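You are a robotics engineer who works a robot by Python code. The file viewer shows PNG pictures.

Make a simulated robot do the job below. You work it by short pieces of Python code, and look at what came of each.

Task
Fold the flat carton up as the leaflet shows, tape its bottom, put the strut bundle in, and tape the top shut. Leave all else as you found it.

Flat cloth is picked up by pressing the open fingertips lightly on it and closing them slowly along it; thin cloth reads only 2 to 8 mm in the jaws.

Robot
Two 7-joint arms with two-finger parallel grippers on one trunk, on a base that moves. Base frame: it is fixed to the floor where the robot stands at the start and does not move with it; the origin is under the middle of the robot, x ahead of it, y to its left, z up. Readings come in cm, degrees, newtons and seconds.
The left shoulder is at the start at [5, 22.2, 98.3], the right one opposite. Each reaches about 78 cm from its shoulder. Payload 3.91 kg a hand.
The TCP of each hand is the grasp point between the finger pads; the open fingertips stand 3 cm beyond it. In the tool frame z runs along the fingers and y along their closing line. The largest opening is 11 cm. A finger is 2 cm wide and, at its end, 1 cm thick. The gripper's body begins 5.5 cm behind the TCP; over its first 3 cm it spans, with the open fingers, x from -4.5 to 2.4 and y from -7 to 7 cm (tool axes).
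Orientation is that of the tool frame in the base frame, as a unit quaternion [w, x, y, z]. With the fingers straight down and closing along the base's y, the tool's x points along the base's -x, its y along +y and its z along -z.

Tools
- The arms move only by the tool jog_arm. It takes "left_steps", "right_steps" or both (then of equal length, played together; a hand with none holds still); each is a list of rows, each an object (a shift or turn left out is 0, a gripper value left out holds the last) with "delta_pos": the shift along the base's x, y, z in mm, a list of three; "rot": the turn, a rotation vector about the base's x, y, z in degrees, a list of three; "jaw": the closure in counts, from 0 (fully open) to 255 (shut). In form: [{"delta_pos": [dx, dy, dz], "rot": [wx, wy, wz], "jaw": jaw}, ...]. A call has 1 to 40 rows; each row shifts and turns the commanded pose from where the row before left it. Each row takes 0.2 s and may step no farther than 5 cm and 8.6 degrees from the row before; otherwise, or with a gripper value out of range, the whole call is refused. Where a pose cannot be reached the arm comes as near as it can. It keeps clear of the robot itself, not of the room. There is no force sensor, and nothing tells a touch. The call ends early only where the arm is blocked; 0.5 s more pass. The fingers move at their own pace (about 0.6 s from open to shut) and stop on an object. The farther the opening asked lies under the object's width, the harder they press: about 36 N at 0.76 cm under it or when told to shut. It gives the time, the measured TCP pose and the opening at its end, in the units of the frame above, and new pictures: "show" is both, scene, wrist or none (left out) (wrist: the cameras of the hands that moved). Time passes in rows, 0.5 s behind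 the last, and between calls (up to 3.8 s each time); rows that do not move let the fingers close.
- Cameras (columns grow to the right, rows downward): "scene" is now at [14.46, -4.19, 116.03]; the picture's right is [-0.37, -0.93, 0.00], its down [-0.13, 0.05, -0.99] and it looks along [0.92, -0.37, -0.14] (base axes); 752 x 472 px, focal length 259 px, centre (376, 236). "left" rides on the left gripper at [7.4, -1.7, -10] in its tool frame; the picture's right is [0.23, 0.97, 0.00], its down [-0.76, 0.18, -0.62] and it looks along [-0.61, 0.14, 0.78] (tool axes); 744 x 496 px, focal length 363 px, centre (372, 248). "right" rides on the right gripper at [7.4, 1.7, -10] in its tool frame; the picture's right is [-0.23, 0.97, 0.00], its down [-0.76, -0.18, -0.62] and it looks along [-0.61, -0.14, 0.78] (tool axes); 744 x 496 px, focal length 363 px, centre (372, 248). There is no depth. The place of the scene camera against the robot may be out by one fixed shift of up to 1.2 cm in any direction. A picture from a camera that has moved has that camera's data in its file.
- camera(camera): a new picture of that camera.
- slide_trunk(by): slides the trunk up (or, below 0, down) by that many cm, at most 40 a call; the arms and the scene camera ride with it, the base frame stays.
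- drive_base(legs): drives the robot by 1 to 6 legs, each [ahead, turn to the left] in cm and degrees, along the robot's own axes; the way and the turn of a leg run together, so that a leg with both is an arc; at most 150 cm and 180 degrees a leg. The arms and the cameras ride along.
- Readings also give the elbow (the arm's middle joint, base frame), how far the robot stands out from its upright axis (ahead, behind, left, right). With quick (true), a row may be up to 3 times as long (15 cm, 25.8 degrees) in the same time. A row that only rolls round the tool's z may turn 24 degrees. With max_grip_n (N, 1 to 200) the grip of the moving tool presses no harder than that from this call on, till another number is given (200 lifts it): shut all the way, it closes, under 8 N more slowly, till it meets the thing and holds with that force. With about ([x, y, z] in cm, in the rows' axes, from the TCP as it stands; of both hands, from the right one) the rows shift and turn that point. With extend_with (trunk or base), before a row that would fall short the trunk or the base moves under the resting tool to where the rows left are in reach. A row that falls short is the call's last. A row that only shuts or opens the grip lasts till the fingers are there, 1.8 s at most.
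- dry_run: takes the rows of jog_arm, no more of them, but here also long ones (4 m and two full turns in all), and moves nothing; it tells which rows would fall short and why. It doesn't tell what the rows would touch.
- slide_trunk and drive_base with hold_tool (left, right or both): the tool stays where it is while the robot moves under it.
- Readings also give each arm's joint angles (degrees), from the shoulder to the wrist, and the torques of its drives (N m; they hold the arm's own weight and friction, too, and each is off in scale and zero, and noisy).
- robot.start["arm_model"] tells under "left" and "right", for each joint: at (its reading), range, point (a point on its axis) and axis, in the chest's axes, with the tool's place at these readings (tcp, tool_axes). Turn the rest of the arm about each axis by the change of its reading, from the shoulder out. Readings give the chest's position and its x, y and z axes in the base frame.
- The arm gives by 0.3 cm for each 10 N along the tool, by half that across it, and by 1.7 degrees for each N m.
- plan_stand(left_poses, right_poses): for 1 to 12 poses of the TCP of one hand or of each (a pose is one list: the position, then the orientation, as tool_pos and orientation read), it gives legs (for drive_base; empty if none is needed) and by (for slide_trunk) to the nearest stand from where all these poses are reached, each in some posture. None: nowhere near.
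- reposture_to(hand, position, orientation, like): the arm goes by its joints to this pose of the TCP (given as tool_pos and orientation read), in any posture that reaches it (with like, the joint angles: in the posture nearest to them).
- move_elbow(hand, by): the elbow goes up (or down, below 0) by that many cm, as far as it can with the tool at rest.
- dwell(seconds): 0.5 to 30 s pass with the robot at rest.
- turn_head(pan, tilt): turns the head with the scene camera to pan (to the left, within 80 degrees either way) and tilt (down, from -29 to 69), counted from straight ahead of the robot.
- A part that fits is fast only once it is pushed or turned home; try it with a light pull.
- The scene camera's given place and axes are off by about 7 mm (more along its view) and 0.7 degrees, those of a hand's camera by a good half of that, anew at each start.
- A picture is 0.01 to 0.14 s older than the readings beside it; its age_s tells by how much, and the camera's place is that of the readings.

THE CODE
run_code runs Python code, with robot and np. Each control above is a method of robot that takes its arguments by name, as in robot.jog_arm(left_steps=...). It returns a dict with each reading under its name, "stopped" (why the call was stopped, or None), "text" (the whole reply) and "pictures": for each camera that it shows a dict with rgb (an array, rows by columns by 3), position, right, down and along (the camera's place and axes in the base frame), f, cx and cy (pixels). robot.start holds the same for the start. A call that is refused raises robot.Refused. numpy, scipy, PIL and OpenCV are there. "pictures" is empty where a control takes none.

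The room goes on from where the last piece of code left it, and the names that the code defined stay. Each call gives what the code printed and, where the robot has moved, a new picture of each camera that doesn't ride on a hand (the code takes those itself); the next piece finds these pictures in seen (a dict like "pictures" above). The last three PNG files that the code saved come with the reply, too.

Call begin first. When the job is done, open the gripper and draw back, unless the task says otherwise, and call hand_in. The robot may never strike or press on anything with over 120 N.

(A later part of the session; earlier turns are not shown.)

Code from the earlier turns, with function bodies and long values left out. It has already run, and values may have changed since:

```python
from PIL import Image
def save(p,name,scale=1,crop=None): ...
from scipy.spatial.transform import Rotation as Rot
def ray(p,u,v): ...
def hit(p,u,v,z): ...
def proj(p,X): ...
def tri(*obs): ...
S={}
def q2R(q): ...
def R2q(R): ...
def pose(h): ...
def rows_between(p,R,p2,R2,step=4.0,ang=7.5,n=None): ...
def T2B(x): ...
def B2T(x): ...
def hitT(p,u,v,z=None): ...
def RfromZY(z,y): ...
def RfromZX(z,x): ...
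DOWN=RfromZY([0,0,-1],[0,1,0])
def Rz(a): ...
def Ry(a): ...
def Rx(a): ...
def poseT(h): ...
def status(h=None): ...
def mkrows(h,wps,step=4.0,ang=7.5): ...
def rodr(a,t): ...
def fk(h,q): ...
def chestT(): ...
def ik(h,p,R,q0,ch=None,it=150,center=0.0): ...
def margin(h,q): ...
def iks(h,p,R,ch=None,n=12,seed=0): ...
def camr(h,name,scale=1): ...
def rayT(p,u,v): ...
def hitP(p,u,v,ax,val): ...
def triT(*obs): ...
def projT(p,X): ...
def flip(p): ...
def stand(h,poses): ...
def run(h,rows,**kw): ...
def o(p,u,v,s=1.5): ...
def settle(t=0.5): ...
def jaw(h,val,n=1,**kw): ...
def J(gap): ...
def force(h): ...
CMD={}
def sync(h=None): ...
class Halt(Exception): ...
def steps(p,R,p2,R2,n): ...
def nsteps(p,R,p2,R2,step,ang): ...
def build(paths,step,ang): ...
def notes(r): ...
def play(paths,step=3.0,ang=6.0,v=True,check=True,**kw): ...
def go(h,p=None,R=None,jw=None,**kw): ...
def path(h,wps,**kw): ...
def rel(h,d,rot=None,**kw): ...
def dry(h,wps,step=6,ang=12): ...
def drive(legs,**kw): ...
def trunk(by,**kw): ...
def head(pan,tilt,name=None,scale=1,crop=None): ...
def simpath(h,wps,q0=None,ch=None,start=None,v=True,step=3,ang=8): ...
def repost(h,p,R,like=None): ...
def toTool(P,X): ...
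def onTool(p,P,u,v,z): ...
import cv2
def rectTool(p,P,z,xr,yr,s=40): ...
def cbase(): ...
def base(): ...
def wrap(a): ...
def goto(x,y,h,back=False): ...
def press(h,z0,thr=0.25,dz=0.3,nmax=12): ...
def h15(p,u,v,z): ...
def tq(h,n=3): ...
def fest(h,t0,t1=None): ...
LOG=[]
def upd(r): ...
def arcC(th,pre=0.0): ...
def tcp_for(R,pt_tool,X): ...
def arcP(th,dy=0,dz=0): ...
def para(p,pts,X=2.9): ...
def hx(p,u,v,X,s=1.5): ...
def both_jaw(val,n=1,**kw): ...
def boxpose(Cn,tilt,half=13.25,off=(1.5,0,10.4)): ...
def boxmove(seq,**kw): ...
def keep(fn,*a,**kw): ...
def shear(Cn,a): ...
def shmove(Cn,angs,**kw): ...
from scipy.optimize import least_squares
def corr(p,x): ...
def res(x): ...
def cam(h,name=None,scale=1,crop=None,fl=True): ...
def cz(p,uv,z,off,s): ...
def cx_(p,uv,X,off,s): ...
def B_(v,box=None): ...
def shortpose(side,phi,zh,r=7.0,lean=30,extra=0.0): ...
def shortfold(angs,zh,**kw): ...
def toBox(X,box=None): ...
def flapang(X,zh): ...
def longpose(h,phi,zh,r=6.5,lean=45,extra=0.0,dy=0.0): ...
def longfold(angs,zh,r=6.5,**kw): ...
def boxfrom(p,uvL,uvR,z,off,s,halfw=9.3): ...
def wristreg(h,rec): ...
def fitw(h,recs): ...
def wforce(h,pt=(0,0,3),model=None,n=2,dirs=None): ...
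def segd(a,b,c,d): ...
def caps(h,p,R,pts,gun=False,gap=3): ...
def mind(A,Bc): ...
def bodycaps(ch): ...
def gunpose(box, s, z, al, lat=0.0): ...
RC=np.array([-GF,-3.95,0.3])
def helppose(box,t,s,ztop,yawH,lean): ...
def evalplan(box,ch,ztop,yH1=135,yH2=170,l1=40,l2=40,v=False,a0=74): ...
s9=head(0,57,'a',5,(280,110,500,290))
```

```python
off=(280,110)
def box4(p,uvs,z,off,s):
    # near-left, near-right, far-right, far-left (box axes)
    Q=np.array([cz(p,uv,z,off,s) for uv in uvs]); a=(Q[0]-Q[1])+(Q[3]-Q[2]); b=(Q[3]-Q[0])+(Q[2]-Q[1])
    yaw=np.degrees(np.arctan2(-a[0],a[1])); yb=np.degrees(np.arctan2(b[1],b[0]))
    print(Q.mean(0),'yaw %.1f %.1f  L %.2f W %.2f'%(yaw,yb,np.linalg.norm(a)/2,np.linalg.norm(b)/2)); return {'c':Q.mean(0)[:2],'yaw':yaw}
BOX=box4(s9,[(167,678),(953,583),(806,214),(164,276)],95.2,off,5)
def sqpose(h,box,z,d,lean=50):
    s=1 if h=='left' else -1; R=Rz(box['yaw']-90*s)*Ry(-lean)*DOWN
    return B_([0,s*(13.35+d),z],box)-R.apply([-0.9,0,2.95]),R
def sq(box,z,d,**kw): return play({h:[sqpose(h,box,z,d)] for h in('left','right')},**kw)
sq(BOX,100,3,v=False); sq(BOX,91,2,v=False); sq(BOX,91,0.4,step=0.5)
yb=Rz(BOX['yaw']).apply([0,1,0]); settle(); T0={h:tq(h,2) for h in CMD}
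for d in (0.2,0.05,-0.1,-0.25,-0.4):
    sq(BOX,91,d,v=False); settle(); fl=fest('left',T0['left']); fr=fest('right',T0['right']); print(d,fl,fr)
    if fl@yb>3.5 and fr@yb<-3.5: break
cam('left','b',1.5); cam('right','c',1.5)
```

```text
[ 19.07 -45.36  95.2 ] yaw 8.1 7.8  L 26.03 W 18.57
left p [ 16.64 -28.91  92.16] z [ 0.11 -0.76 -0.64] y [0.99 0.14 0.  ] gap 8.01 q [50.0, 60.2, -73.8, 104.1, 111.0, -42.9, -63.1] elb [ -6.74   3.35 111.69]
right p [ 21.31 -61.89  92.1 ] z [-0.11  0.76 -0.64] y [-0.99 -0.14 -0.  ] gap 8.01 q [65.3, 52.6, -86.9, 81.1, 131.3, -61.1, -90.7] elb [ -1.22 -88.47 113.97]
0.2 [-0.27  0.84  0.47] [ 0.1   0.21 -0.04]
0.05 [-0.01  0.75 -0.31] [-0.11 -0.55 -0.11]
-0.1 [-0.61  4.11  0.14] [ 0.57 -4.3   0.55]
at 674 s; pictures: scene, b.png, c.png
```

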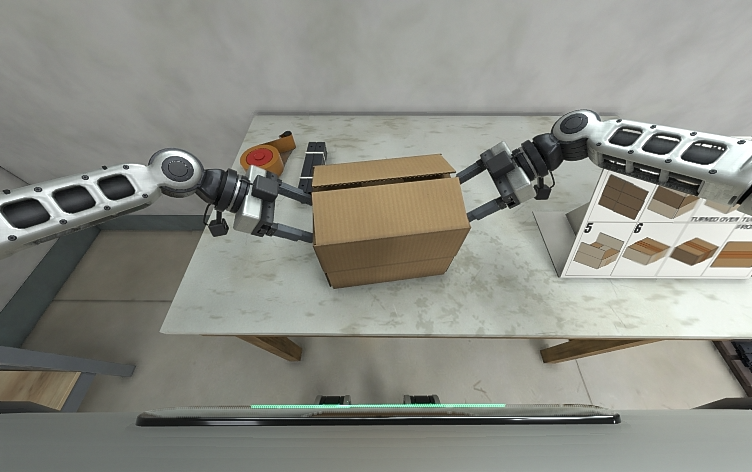

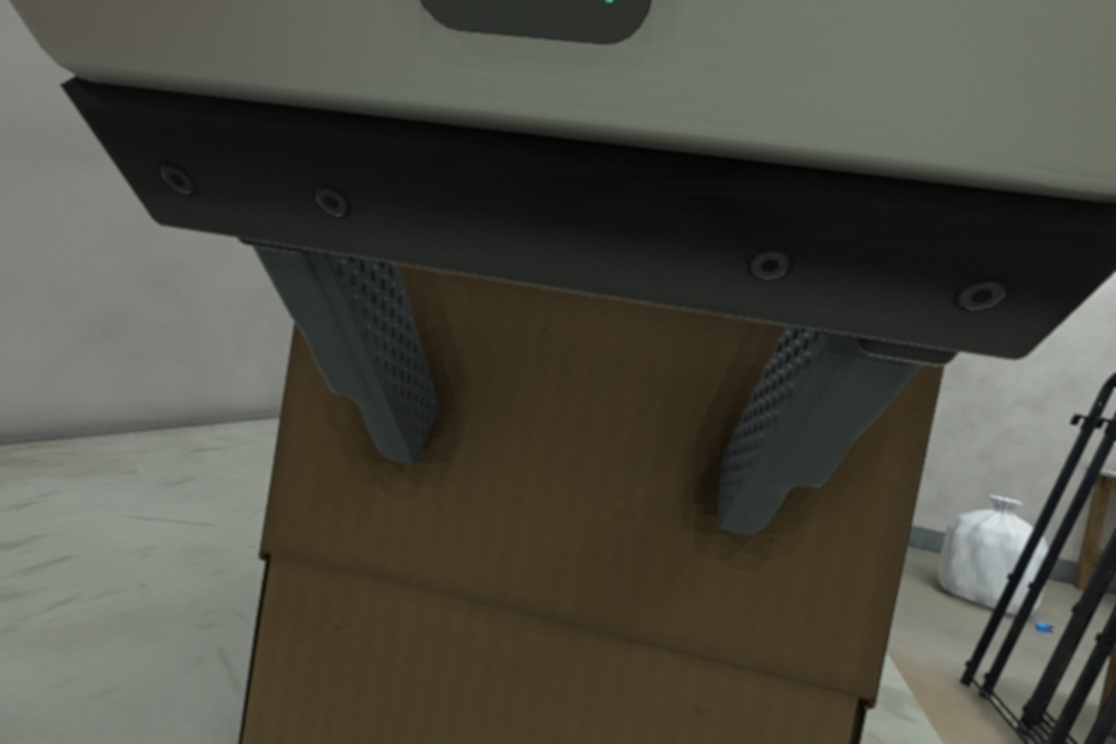

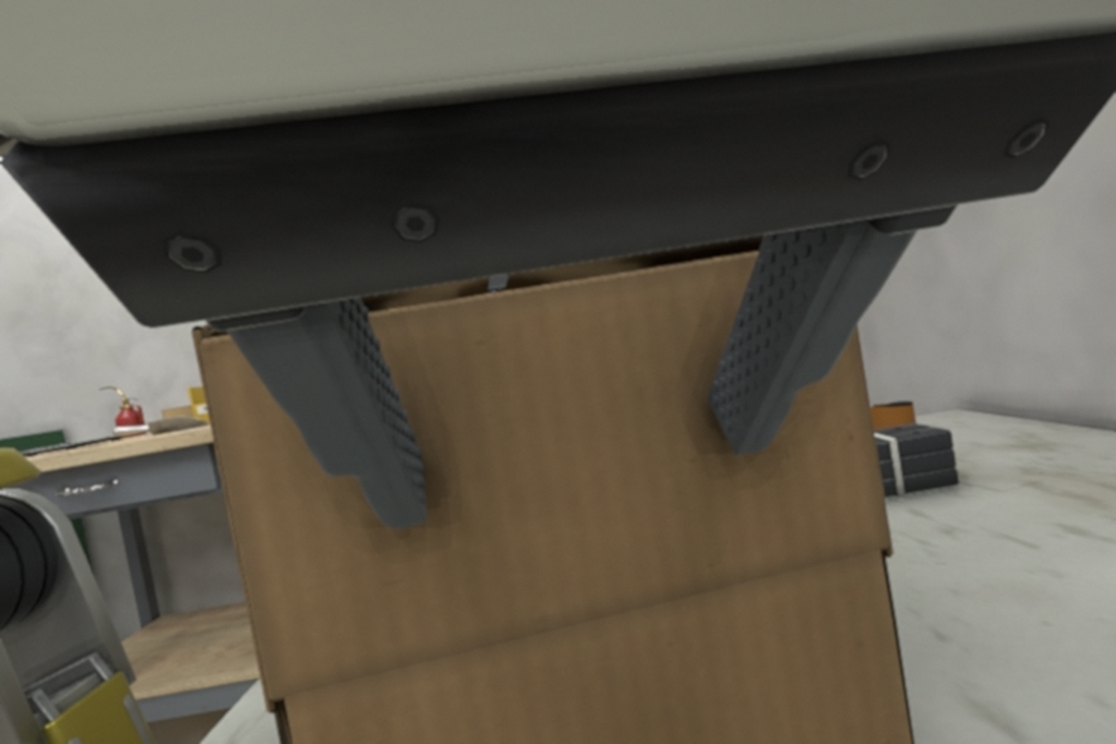

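```python
def carry(b0,b1,z,d=-0.25,lift=1.2):
    n=max(1,int(abs(b1['yaw']-b0['yaw'])/4)); 
    bs=[{'c':np.array(b0['c'])+(np.array(b1['c'])-b0['c'])*i/n,'yaw':b0['yaw']+(b1['yaw']-b0['yaw'])*i/n} for i in range(n+1)]
    P={h:[sqpose(h,b0,z,d)]+[sqpose(h,b,z+lift,d) for b in bs]+[sqpose(h,b1,z+0.05,d)] for h in CMD}
    play(P,step=0.6,ang=2.1); settle()
    sq(b1,z,1.2,step=0.5,v=False)
B1={'c':np.array([19.5,-45.2]),'yaw':-14.0}
carry(BOX,B1,91); BOX=B1
keep(trunk,-10); keep(drive,[[0,-27]])
s9=head(27,50,'a',4,(250,100,530,310))
```

```text
left p [ 23.46 -29.52  92.26] z [-0.18 -0.74 -0.65] y [ 0.97 -0.24 -0.  ] gap 8.01 q [59.4, 40.5, -71.9, 71.0, 119.8, -72.9, -88.2] elb [  1.13  -3.67 110.3 ]
right p [ 15.49 -61.    92.27] z [ 0.18  0.74 -0.65] y [-0.97  0.24 -0.  ] gap 8.02 q [65.7, 68.4, -95.3, 110.7, 117.5, -30.2, -62.7] elb [ -7.35 -92.78 116.18]
base T -24.3 -44.0 head 0.5 chest z 112.1
left drift [-0.02  0.03 -0.16]
right drift [-0.05 -0.08  0.08]
base T -24.3 -44.1 head -26.1 chest z 112.0
left drift [-0.21  0.23  0.13]
right drift [0.22 0.28 0.03]
at 689 s; pictures: scene, a.png
```

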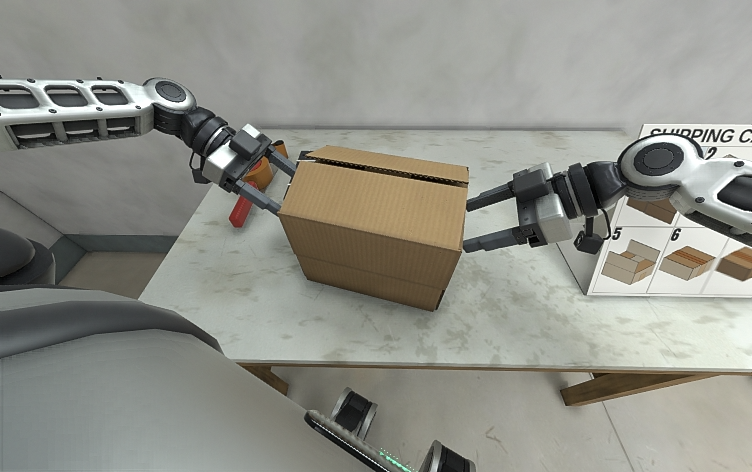

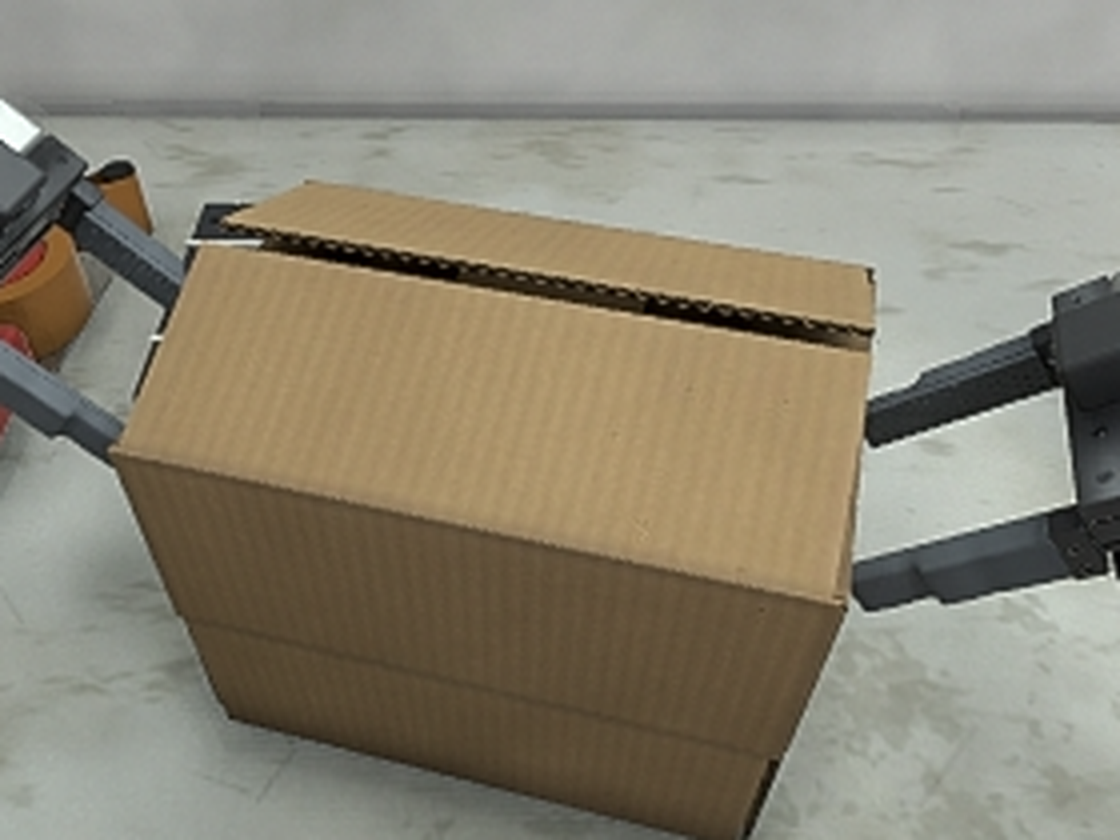

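```python
box4(s9,[(112,451),(843,607),(870,268),(306,180)],95.2,(250,100),4)
B1={'c':np.array([22.3,-45.0]),'yaw':-48.0}
print(simpath('left',[sqpose('left',B1,92,1.2)])[0])
sq(BOX,91,0.1,step=0.5,v=False)
carry(BOX,B1,91); BOX=B1
play({'left':[(CMD['left'][0]+[0,3,10],None),([24,-22,108],Rz(-70)*Ry(-25)*DOWN)],'right':[(CMD['right'][0]+[0,-3,10],None),([12,-66,106],Rz(40)*Ry(-25)*DOWN)]})
drive([[0,26.5]])
s9=head(0,50,'a',4,(250,100,530,310))
```

```text
[ 19.55 -45.84  95.2 ] yaw -15.1 -14.5  L 25.95 W 18.57
[ 35.22 -33.36  93.21] err 0.00 [  74.   47.  -67.   39.  120. -112. -113.] elb [ 18. -17. 107.]
0.00011687916718698651
left p [ 34.42 -33.87  92.3 ] z [-0.56 -0.51 -0.65] y [ 0.67 -0.74  0.  ] gap 8.01 q [70.3, 48.4, -63.6, 44.9, 118.6, -110.0, -110.2] elb [ 17.18 -16.4  105.43]
right p [ 10.26 -55.71  92.21] z [ 0.57  0.51 -0.64] y [-0.67  0.74 -0.  ] gap 8.02 q [81.8, 34.5, -98.4, 126.5, 46.6, -40.5, 40.3] elb [-13.72 -91.04 108.31]
left p [ 24.02 -21.94 107.97] z [ 0.15 -0.39 -0.91] y [0.94 0.34 0.  ] gap 8.01 q [120.3, 98.0, -90.4, 112.7, 109.2, -96.1, -23.9] elb [  1.51   1.12 110.85]
right p [ 11.9  -66.   105.91] z [ 0.32  0.27 -0.91] y [-0.64  0.77  0.  ] gap 8.01 q [110.5, 36.0, -92.9, 108.7, 105.8, -68.4, 7.2] elb [-15.21 -90.91 120.81]
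base T -24.2 -44.0 head -0.1 chest z 112.1
at 705 s; pictures: scene, a.png
```

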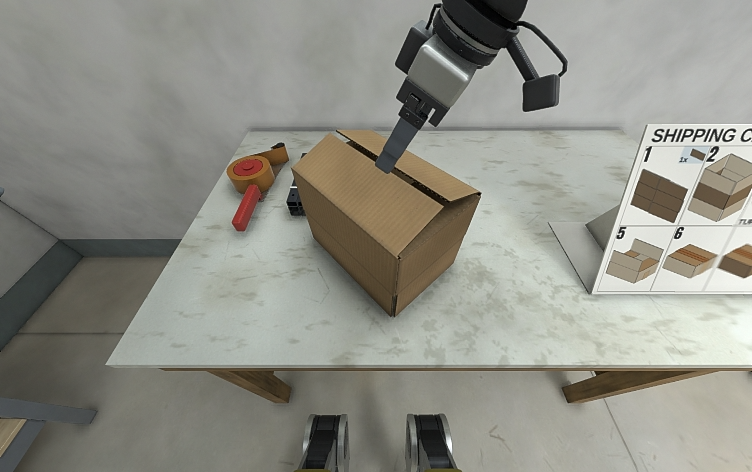

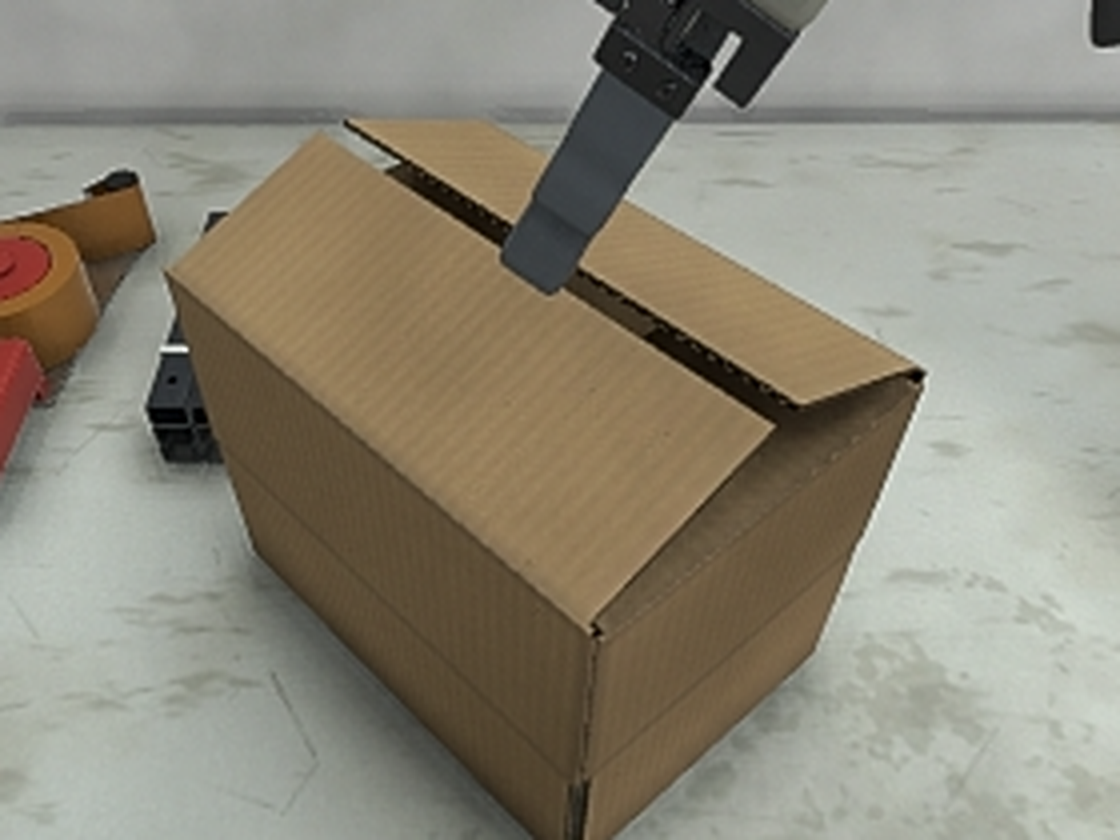

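```python
BOX=box4(s9,[(167,272),(594,632),(923,375),(486,122)],95.2,(250,100),4)
play({'left':[([26,-8,104],Rz(-20)*Ry(-10)*DOWN,J(6))],'right':[([12,-70,112],Rz(40)*Ry(-25)*DOWN)]})
keep(trunk,-8)
go('left',[35,-13.1,88],DOWN); settle()
g8=cam('left','a',1.5)
```

```text
[ 22.29 -44.99  95.2 ] yaw -48.2 -48.0  L 25.80 W 18.31
left p [ 25.84  -7.79 104.11] z [ 0.16 -0.06 -0.99] y [0.34 0.94 0.  ] gap 5.99 q [110.8, 60.4, -99.5, 84.8, 98.5, -89.9, 4.6] elb [ -3.63   2.99 117.8 ]
right p [ 11.94 -70.19 112.1 ] z [ 0.32  0.27 -0.91] y [-0.64  0.76 -0.  ] gap 8.01 q [123.0, 76.0, -88.7, 122.2, 111.1, -88.8, 10.7] elb [-11.81 -94.66 117.21]
base T -24.3 -44.1 head -0.1 chest z 104.3
left drift [-0.15  0.26  0.12]
right drift [-0.03 -0.18  0.07]
left p [ 34.97 -13.34  87.72] z [ 0.   -0.01 -1.  ] y [ 0.    1.   -0.01] gap 5.99 q [97.4, 32.8, -101.9, 49.1, 100.2, -88.1, 15.4] elb [  6.5   -7.48 107.41]
at 712 s; pictures: scene, a.png
```

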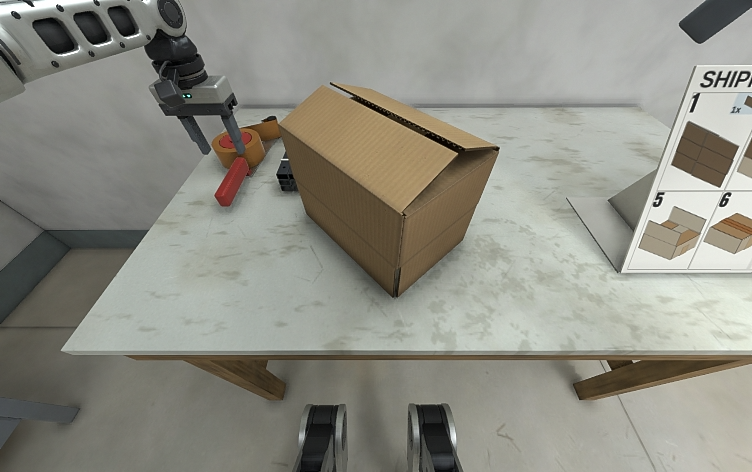

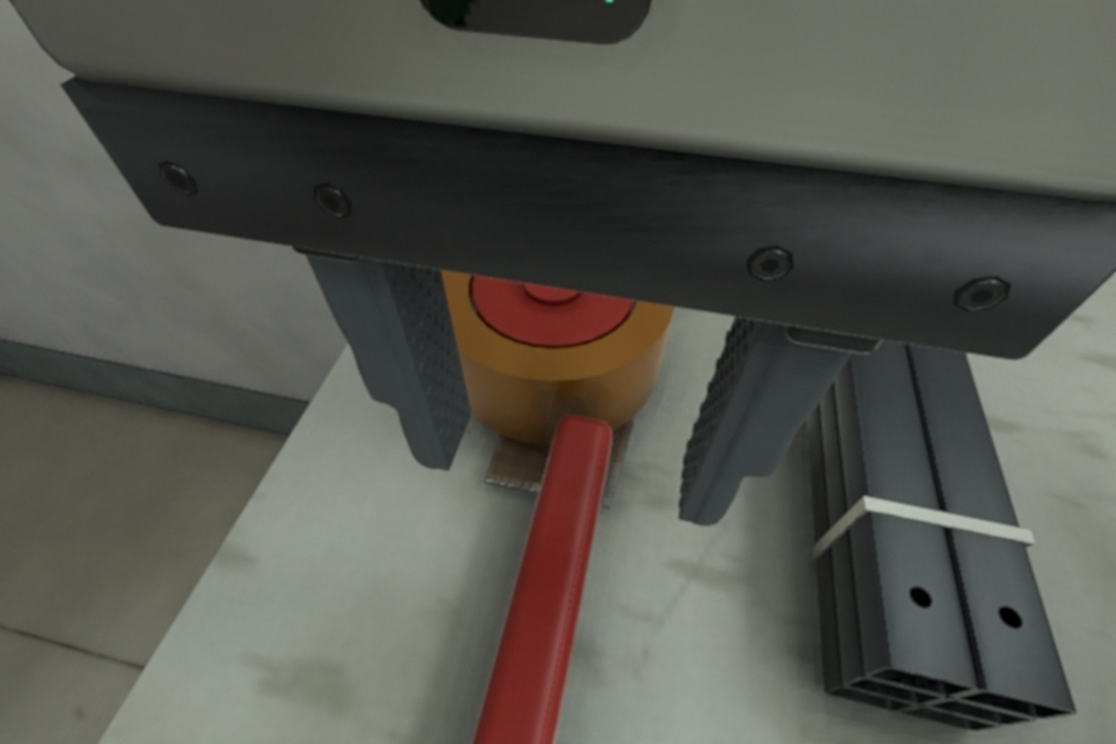

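```python
a=h15(g8,585,419,80.3); b=h15(g8,514,742,80.2); print(a,b,h15(g8,486,483,76.0))
yaw=np.degrees(np.arctan2((a-b)[1],(a-b)[0])); print(yaw)
P=a+(b-a)/np.linalg.norm(b-a)*2.65; P[2]=79.45
go('left',P+[0,0,4],Rz(yaw)*DOWN,J(5),step=2); go('left',P,step=1.2); settle(); status('left')
print(jaw('left',255)); settle(); status('left'); GP2=poseT('left')
go('left',P+[-1,1,10],step=2); settle(); g9=cam('left','a',1.5)
```

```text
[ 39.13 -13.4   80.3 ] [ 28.61 -13.54  80.2 ] [37.69 -9.45 76.  ]
0.7846267524779927
left p [ 36.38 -13.59  83.29] z [ 0.   -0.01 -1.  ] y [-0.01  1.   -0.01] gap 4.99 q [91.8, 28.3, -101.0, 40.8, 99.1, -84.3, 12.3] elb [  8.02  -9.36 104.52]
left p [ 36.59 -13.55  79.4 ] z [ 0. -0. -1.] y [-0.01  1.   -0.  ] gap 4.99 q [87.4, 27.3, -100.4, 38.7, 97.9, -80.7, 11.4] elb [  8.27  -9.59 102.49]
left p [ 36.58 -13.55  79.43] z [ 0.   -0.01 -1.  ] y [-0.01  1.   -0.01] gap 4.99 q [87.4, 27.4, -100.4, 38.8, 97.9, -80.7, 11.4] elb [  8.08  -9.65 102.61]
2.16
left p [ 36.58 -13.79  79.44] z [ 0.01 -0.   -1.  ] y [-0.01  1.   -0.  ] gap 2.16 q [87.4, 27.0, -100.4, 38.3, 97.8, -80.8, 11.6] elb [  8.06 -10.22 102.58]
left p [ 35.6  -12.62  89.28] z [-0.01 -0.01 -1.  ] y [-0.01  1.   -0.01] gap 2.16 q [98.6, 30.5, -100.9, 43.1, 100.3, -91.2, 12.3] elb [  7.36  -8.22 107.57]
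at 718 s; pictures: scene, a.png
```

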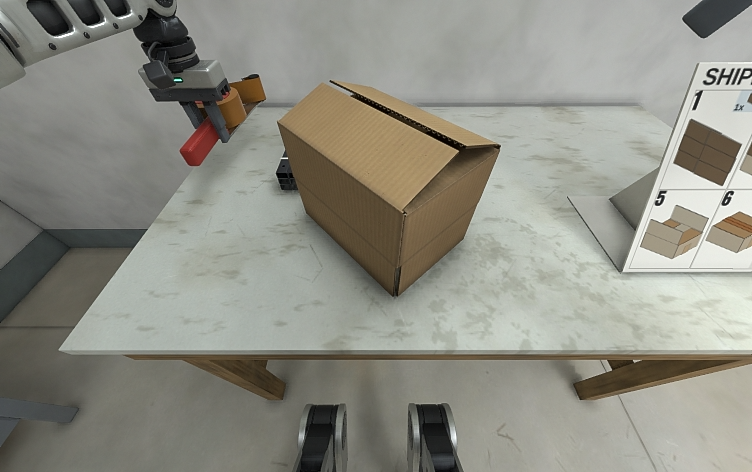

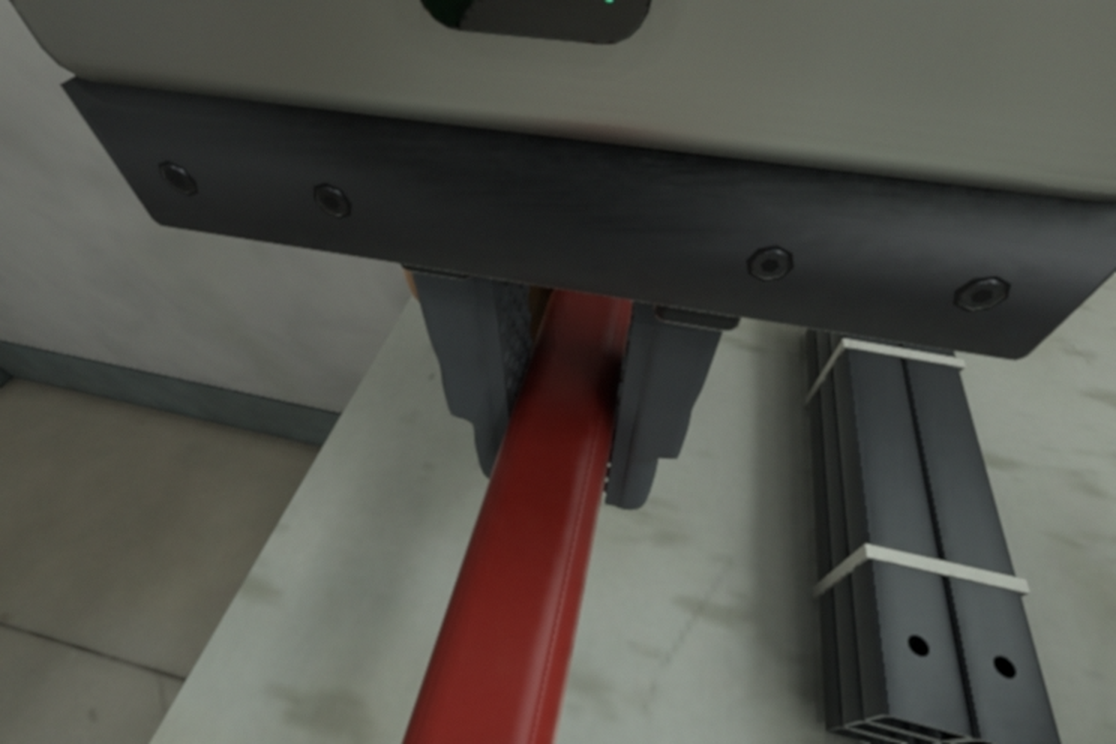

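```python
N_GUN=len(LOG)
trunk(14,hold_tool='right')
def sweep(h,wps,gun=True,other=True):
    e,out=simpath(h,wps,v=False); p,R=CMD[h]; lo=[]
    oh='right' if h=='left' else 'left'; x,M,pts,_=fk(oh,S[oh+'_joint angles']); c,Rc=chestT(); OC=caps(oh,*poseT(oh),(Rc@pts.T).T+c,gun=(oh=='left' and GUNHELD))
    for q,er,pp in out:
        x,M,_,_=fk(h,q); P=Rc@x+c; R=Rot.from_matrix(Rc@M); A=caps(h,P,R,pp,gun=(h=='left' and GUNHELD))
        lo.append((min(min(a[0][2],a[1][2])-a[2] for a in A.values()),mind(A,OC),mind({k:v for k,v in A.items() if k!='up'},bodycaps((c,Rc)))))
    print('ik err %.2f'%e,'lowest %.1f'%min(l[0] for l in lo),'other',min(l[1] for l in lo),'body',min(l[2] for l in lo),'q',np.round(out[-1][0]))
GUNHELD=True
wps=[([28,-14,114],Rz(-30)*Ry(-25)*DOWN),gunpose(BOX,8,108,35)]
sweep('left',wps); dry('left',wps)
```

```text
base T -24.2 -44.0 head -0.1 chest z 117.8
ik err 0.00 lowest 102.2 other (np.float64(26.7), 'roller', 'f1') body (np.float64(24.9), 'fore', 'chest') q [  64.   37.  -37.   85.   94.  -36. -152.]
every row is in reach
at 722 s; pictures: scene
```

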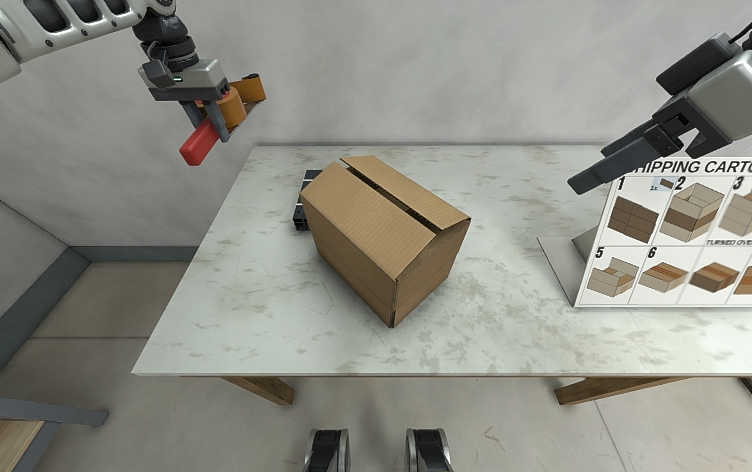

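```python
go('right',[10,-76,110],Rz(40)*Ry(-25)*DOWN)
path('left',wps); settle()
def drawgun(p,name,crop,s=4,P=None,extra=()):
    P=P or poseT('left'); im=np.array(Image.fromarray(p['rgb']).crop(crop).resize(((crop[2]-crop[0])*s,(crop[3]-crop[1])*s),Image.BICUBIC))
    def pt(X): 
        uv=(projT(p,X)-crop[:2])*s; return (int(uv[0]),int(uv[1]))
    for z in (RC[2]-2.45,RC[2]+2.45):
        for a in range(0,360,30): cv2.circle(im,pt(P[0]+P[1].apply([RC[0]+1.2*np.cos(np.radians(a)),RC[1]+1.2*np.sin(np.radians(a)),z])),1,(0,255,0),-1)
    for a in range(0,360,15): cv2.circle(im,pt(P[0]+P[1].apply([RC[0]+10.7+5.45*np.cos(np.radians(a)),RC[1]+6.15+5.45*np.sin(np.radians(a)),RC[2]-2.45])),1,(0,255,255),-1)
    for X in extra: cv2.circle(im,pt(X),2,(255,0,0),-1)
    Image.fromarray(im).save(name+'.png')
s10=head(0,35); uv=projT(s10,poseT('left')[0]+poseT('left')[1].apply([-14,0,0])).astype(int)
drawgun(s10,'a',(uv[0]-90,uv[1]-90,uv[0]+90,uv[1]+90),5)
```

```text
right p [  9.94 -76.18 109.74] z [ 0.32  0.28 -0.9 ] y [-0.64  0.77  0.  ] gap 8.01 q [118.4, 93.8, -96.6, 128.4, 104.1, -83.1, -3.0] elb [-19.32 -96.05 117.27]
left p [ 39.12 -29.68 122.92] z [ 0.67 -0.74  0.  ] y [-0.42 -0.38  0.82] gap 2.16 q [114.0, 45.8, -117.7, 83.7, 43.7, 17.2, -61.6] elb [  1.46  -1.76 126.42]
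at 731 s; pictures: scene, a.png
```

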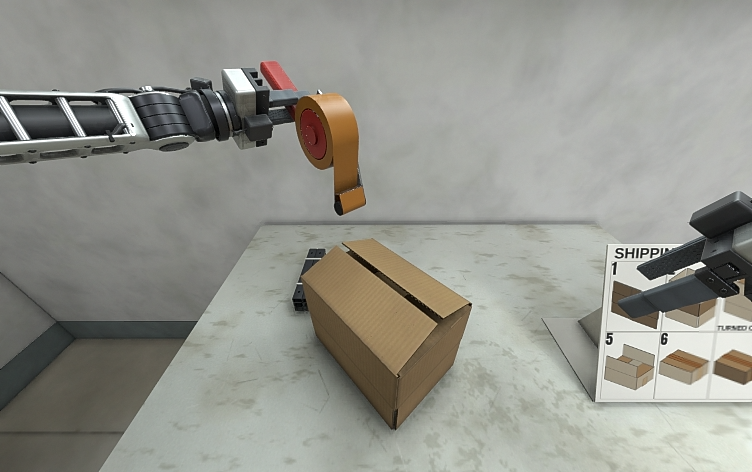

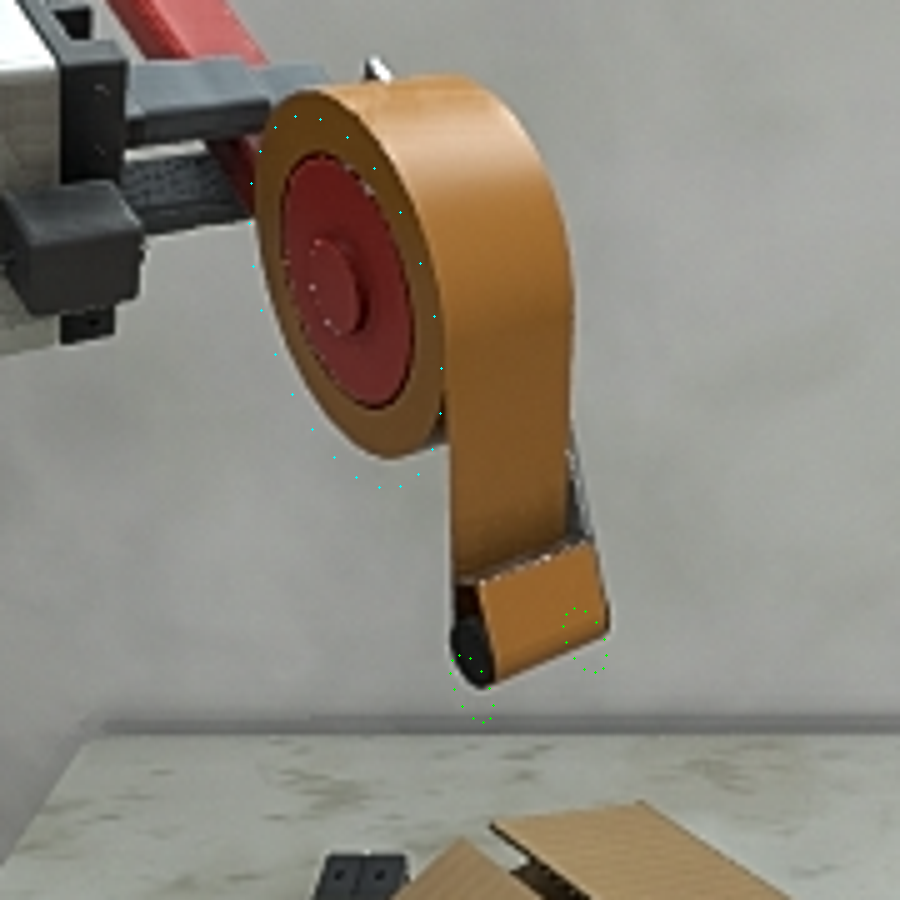

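```python
head(0,45)
PIV=[]; tiles=[]
for (s_,z_,al) in [(-2,106,20),(-2,106,50),(-2,106,85),(-8,104,85),(-8,104,40)]:
    go('left',*gunpose(BOX,s_,z_,al)); settle(); settle(); pc_=cam('scene'); P=poseT('left')
    uv=projT(pc_,P[0]+P[1].apply(RC+[0,0,-2.45])); u0,v0=int(uv[0])-25,int(uv[1])-30
    PIV.append((pc_,P,u0,v0)); t=np.array(Image.fromarray(pc_['rgb']).crop((u0,v0,u0+50,v0+50)).resize((400,400),Image.BICUBIC))
    t=np.clip(t.astype(float)*1.6,0,255).astype('u1')
    cv2.circle(t,(int((uv[0]-u0)*8),int((uv[1]-v0)*8)),3,(0,255,0),-1); tiles.append(t)
tiles.append(np.zeros_like(tiles[0]))
Image.fromarray(np.vstack([np.hstack(tiles[:3]),np.hstack(tiles[3:])])).save('a.png')
```

```text
left p [ 34.05 -34.07 116.79] z [ 0.67 -0.75 -0.  ] y [-0.25 -0.22  0.94] gap 2.16 q [86.0, 51.9, -87.3, 100.1, 51.4, 0.0, -73.6] elb [  0.54   0.22 117.01]
left p [ 28.23 -39.16 124.3 ] z [ 0.67 -0.75  0.  ] y [-0.57 -0.51  0.65] gap 2.16 q [90.9, 49.7, -79.1, 113.3, 37.8, -18.8, -83.6] elb [  1.56  -0.67 118.82]
left p [ 19.11 -47.24 126.73] z [ 0.67 -0.75  0.  ] y [-0.74 -0.66  0.09] gap 2.16 q [99.8, 39.0, -80.9, 127.9, 23.1, -42.9, -95.1] elb [  4.65  -4.62 122.68]
left p [ 14.49 -51.53 124.73] z [ 0.67 -0.75  0.  ] y [-0.74 -0.66  0.09] gap 2.16 q [97.5, 29.2, -81.0, 133.2, 16.3, -57.0, -90.1] elb [  7.58  -9.01 121.96]
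left p [ 25.99 -41.36 120.25] z [ 0.67 -0.74 -0.  ] y [-0.48 -0.43  0.77] gap 2.16 q [78.0, 47.2, -71.5, 119.3, 25.1, -25.7, -70.0] elb [  1.74  -1.09 114.56]
at 746 s; pictures: scene, a.png
```

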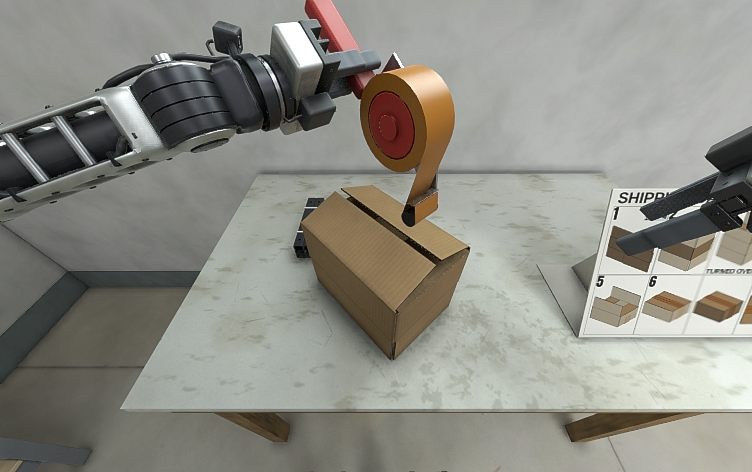

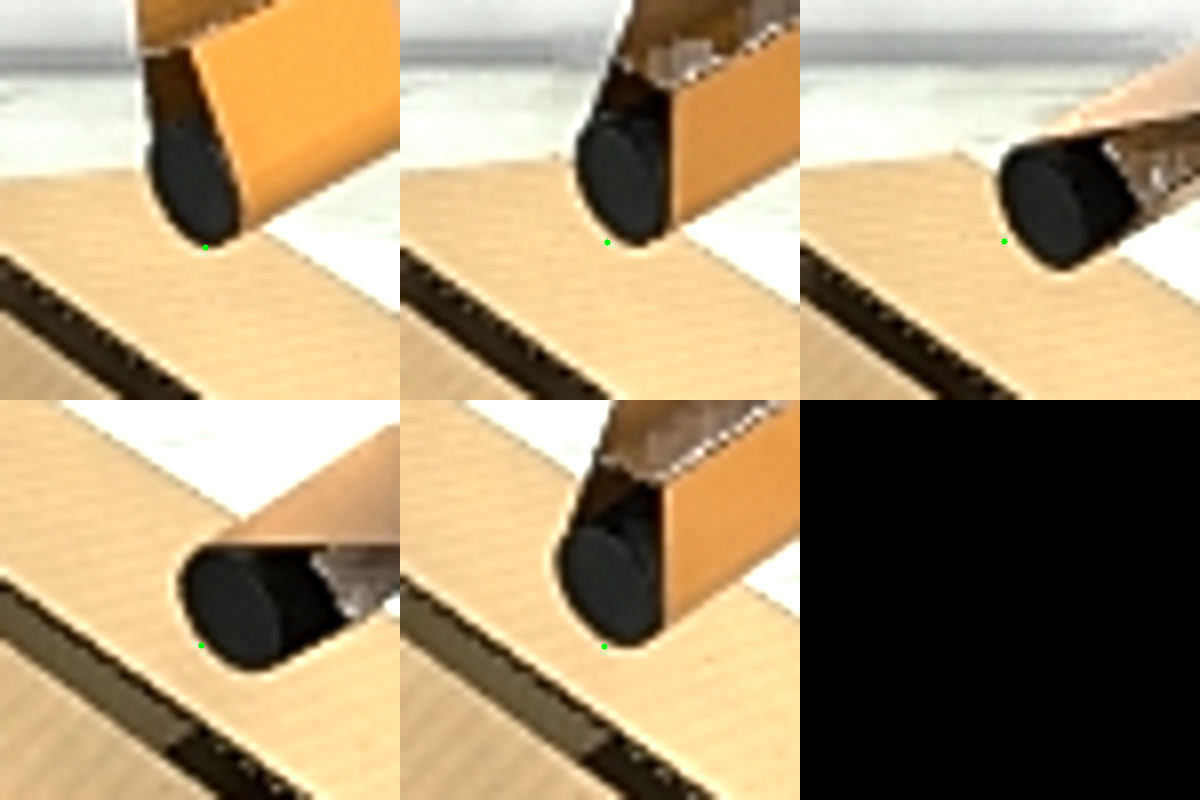

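```python
OB=[(196,184),(224,182),(244,209),(230,209),(210,185)]
def res(x):
    r=[projT(p,P[0]+P[1].apply(x[:3]))+x[3:5]-[u0+ob[0]/8,v0+ob[1]/8] for (p,P,u0,v0),ob in zip(PIV,OB)]
    return np.r_[np.ravel(r)/0.5,x[3:5]/1.0,(x[2]+2.15)/0.5]
sol=least_squares(res,np.r_[RC+[0,0,-2.45],0,0]); print(sol.x,np.round(sol.fun*0.5,1))
RC=sol.x[:3]+[0,0,2.45]; print(RC)
WG=fitw('left',LOG[N_GUN:])
# close look with the right camera from the plate side
go('left',*gunpose(BOX,-12,105,60))
R1=Rz(60)*Ry(-70)*DOWN
wps=[([7,-66,107],R1)]; sweep('right',wps); dry('right',wps)
```

```text
[-19.54  -3.35  -1.78  -0.41  -0.57] [ 0.3  0.1 -0.7  0.3 -0.9 -0.6  1.2  0.3  0.3  0.1 -0.2 -0.3  0.4]
[-19.54  -3.35   0.67]
left 22 [-0.28  0.08  1.82 -0.05 -0.01 -0.14] 0.025220543422717123
left p [ 18.34 -47.65 123.6 ] z [ 0.67 -0.75  0.  ] y [-0.64 -0.57  0.51] gap 2.16 q [87.0, 37.3, -74.1, 130.8, 18.9, -47.0, -76.3] elb [  5.18  -5.37 117.38]
ik err 0.00 lowest 100.5 other (np.float64(9.4), 'f1', 'nose') body (np.float64(14.1), 'body', 'chest') q [ 100.  110. -111.  141.  137.  -32.  -64.]
every row is in reach
at 747 s; pictures: scene
```

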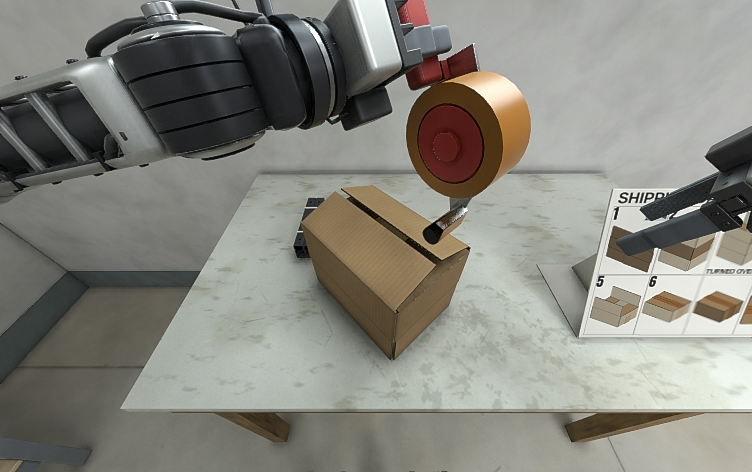

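```python
GF=19.54; ZTOP=95.4
R1=Rz(85)*Ry(-62)*DOWN
wps=[([10,-76,99],R1)]; sweep('right',wps)
if dry('right',wps): path('right',wps)
wps=[gunpose(BOX,-17,104,74),gunpose(BOX,-16.6,91,74)]; sweep('left',wps)
if dry('left',wps):
    path('left',wps,step=2); settle()
    r1=cam('right'); drawgun(r1,'b',(150,200,600,496),3)
    s10=cam('scene'); uv=projT(s10,B_([0,-15,93])).astype(int); drawgun(s10,'a',(uv[0]-90,uv[1]-90,uv[0]+90,uv[1]+70),5,extra=[B_([0,-13.35,95.05]),B_([9.2,-13.35,95.05]),B_([-9.2,-13.35,95.05])])
```

```text
ik err 0.00 lowest 94.2 other (np.float64(16.6), 'block', 'roll3') body (np.float64(21.0), 'body', 'chest') q [  68.   92.  -88.  103.  153.  -67. -101.]
every row is in reach
right p [ 10.04 -76.17  98.84] z [ 0.08  0.88 -0.46] y [-1.    0.09  0.01] gap 8.01 q [106.4, 92.2, -125.8, 102.0, 152.3, -67.9, -100.1] elb [-18.56 -96.   116.88]
ik err 0.00 lowest 89.5 other (np.float64(11.2), 'roll3', 'f1') body (np.float64(4.1), 'fore', 'head') q [ 63.  22. -87. 134. -16. -62. -87.]
every row is in reach
left p [ 11.37 -53.87 110.85] z [ 0.66 -0.75 -0.  ] y [-0.72 -0.64  0.28] gap 2.16 q [74.6, 22.4, -95.3, 134.5, -16.9, -64.1, -75.8] elb [  8.11 -12.36 110.6 ]
at 753 s; pictures: scene, b.png, a.png
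```

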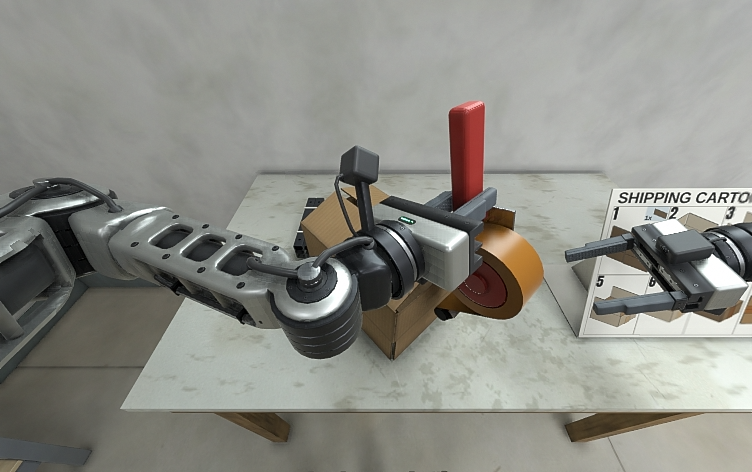

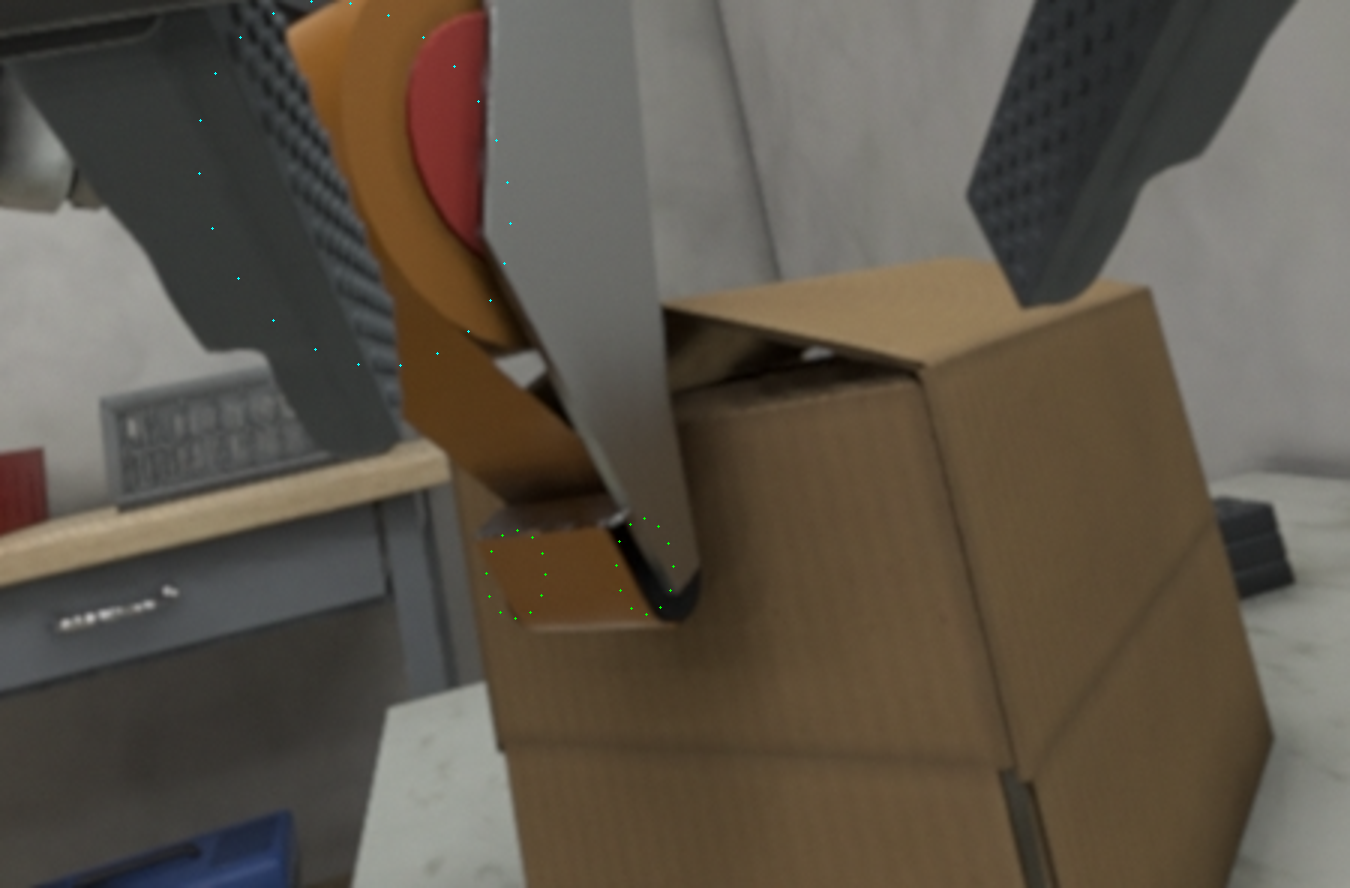

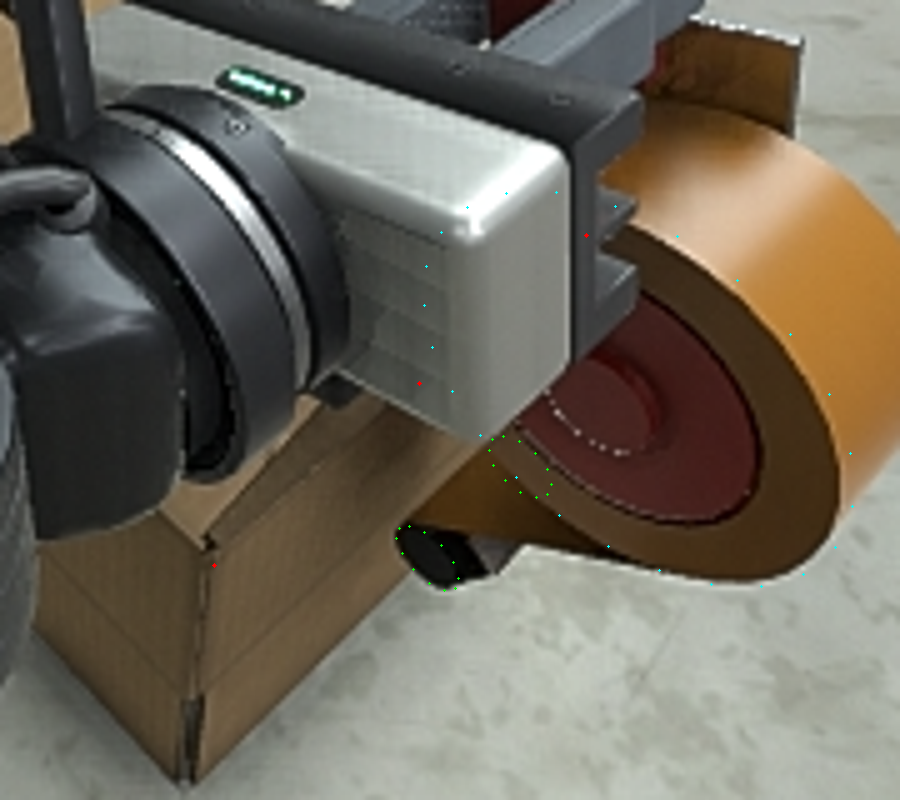

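```python
for X in [B_([9.0,-13.35,95.05]),B_([9.0,-13.35,85.2]),B_([-9.0,-13.35,85.2]),B_([9.35,13,95.3])]: print((projT(r1,X)-[150,200])*3)
ch=chestT()
def clear(H,G,gap=7,v=False):
    qh,eh,ph=ik('right',*H,[90,45,-95,85,110,-60,-60],ch,it=60,center=0.4); HC=caps('right',*H,ph,gap=gap); out=[]
    q=S['left_joint angles']
    for g in G:
        P=gunpose(BOX,*g); q,e,pts=ik('left',*P,q,ch,it=40,center=0.3); out.append(mind(caps('left',*P,pts,True,2.2),HC))
    return round(eh,1),np.round(qh),np.round(ph[3]),out
for yH,lean,sH in [(150,50,0),(150,50,3),(150,50,6),(150,50,8),(160,55,0),(160,55,4),(140,50,4)]:
    print(yH,lean,sH,clear(helppose(BOX,0,sH,ZTOP,yH,lean),[(-14.55,90.5,74),(-14,96.3,74),(-10,96.6,74),(-6,96.6,74)]))
```

```text
[878.84 369.25]
[973.35 766.32]
[475.09 738.88]
[1130.53  279.79]
150 50 0 (np.float64(0.0), array([ 61.,  31., -61.,  85., 106., -72., -60.]), array([  4., -80., 106.]), [(np.float64(1.6), 'roll6', 'body'), (np.float64(1.8), 'roll6', 'body'), (np.float64(-0.3), 'roll5', 'body'), (np.float64(-1.3), 'nose', 'f1')])
150 50 3 (np.float64(0.0), array([ 63.,  25., -61.,  77., 105., -73., -61.]), array([  6., -77., 106.]), [(np.float64(4.1), 'roll6', 'body'), (np.float64(4.1), 'roll6', 'body'), (np.float64(1.4), 'roll6', 'body'), (np.float64(-0.7), 'roll5', 'body')])
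150 50 6 (np.float64(0.0), array([ 65.,  18., -61.,  67., 104., -75., -64.]), array([  7., -74., 107.]), [(np.float64(5.5), 'roll1', 'fore'), (np.float64(5.1), 'roll2', 'fore'), (np.float64(3.4), 'roll6', 'body'), (np.float64(0.9), 'roll5', 'body')])
150 50 8 (np.float64(0.0), array([ 67.,  14., -60.,  60., 104., -76., -67.]), array([  8., -72., 107.]), [(np.float64(4.6), 'roll1', 'fore'), (np.float64(4.1), 'roll2', 'fore'), (np.float64(4.6), 'roll2', 'fore'), (np.float64(2.0), 'roll6', 'body')])
160 55 0 (np.float64(0.0), array([ 61.,  25., -58.,  74., 112., -82., -73.]), array([  5., -78., 105.]), [(np.float64(3.3), 'roll6', 'body'), (np.float64(3.9), 'roll6', 'body'), (np.float64(1.9), 'roll5', 'body'), (np.float64(-1.2), 'roller', 'f1')])
160 55 4 (np.float64(0.0), array([ 64.,  17., -58.,  61., 110., -84., -77.]), array([  7., -73., 106.]), [(np.float64(5.7), 'roll1', 'fore'), (np.float64(5.5), 'roll3', 'fore'), (np.float64(4.0), 'roll6', 'body'), (np.float64(1.9), 'roll5', 'body')])
140 50 4 (np.float64(0.0), array([ 63.,  27., -63.,  83., 100., -64., -50.]), array([  5., -78., 106.]), [(np.float64(3.8), 'roll6', 'body'), (np.float64(3.8), 'roll6', 'body'), (np.float64(0.8), 'roll6', 'body'), (np.float64(-1.8), 'roll5', 'body')])
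at 753 s; pictures: none, as the robot has not moved
```

```python
LEAF={'top':(np.array([27,-85.5,103.]),np.array([27,-128.,103])),'left':(np.array([12.6,-85.5,76.5]),np.array([27,-85.5,103.]))}
LEAF={k:(a,b,0.5) for k,(a,b) in LEAF.items()}
def sweep(h,wps,gap=8):
    e,out=simpath(h,wps,v=False); lo=[]
    oh='right' if h=='left' else 'left'; x,M,pts,_=fk(oh,S[oh+'_joint angles']); c,Rc=chestT(); OC=caps(oh,*poseT(oh),(Rc@pts.T).T+c,gun=(oh=='left' and GUNHELD),gap=S[oh+'_finger_gap'])
    for q,er,pp in out:
        x,M,_,_=fk(h,q); P=Rc@x+c; R=Rot.from_matrix(Rc@M); A=caps(h,P,R,pp,gun=(h=='left' and GUNHELD),gap=S[h+'_finger_gap'])
        lo.append((min(min(a[0][2],a[1][2])-a[2] for a in A.values()),mind(A,OC),mind({k:v for k,v in A.items() if k!='up'},bodycaps((c,Rc))),mind(A,LEAF)))
    print('ik err %.2f'%e,'lowest %.1f'%min(l[0] for l in lo),'other',min(l[1] for l in lo),'body',min(l[2] for l in lo),'leaf',min(l[3] for l in lo),'q',np.round(out[-1][0]))
H1=helppose(BOX,0,3,ZTOP,158,55); print(H1[0])
wps=[([16,-74,106],Rz(90)*Ry(-50)*DOWN,J(9.5)),([28,-58,106],H1[1]),(H1[0]+[0,0,5],H1[1])]
sweep('right',wps)
if dry('right',wps):
    path('right',wps,step=2.5); settle(); r2=cam('right','b',1.5)
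```

```text
[ 25.17 -44.78  97.83]
ik err 0.00 lowest 96.7 other (np.float64(4.9), 'body', 'f2') body (np.float64(22.2), 'fore', 'chest') leaf (np.float64(5.0), 'cam', 'left') q [ 66.  21. -55.  69. 111. -84. -68.]
every row is in reach
right p [ 25.09 -44.69 102.64] z [-0.28  0.77 -0.57] y [-0.94 -0.34  0.  ] gap 9.51 q [81.6, 26.0, -85.4, 69.4, 135.8, -70.0, -77.4] elb [  7.97 -77.55 114.76]
at 757 s; pictures: scene, b.png
```

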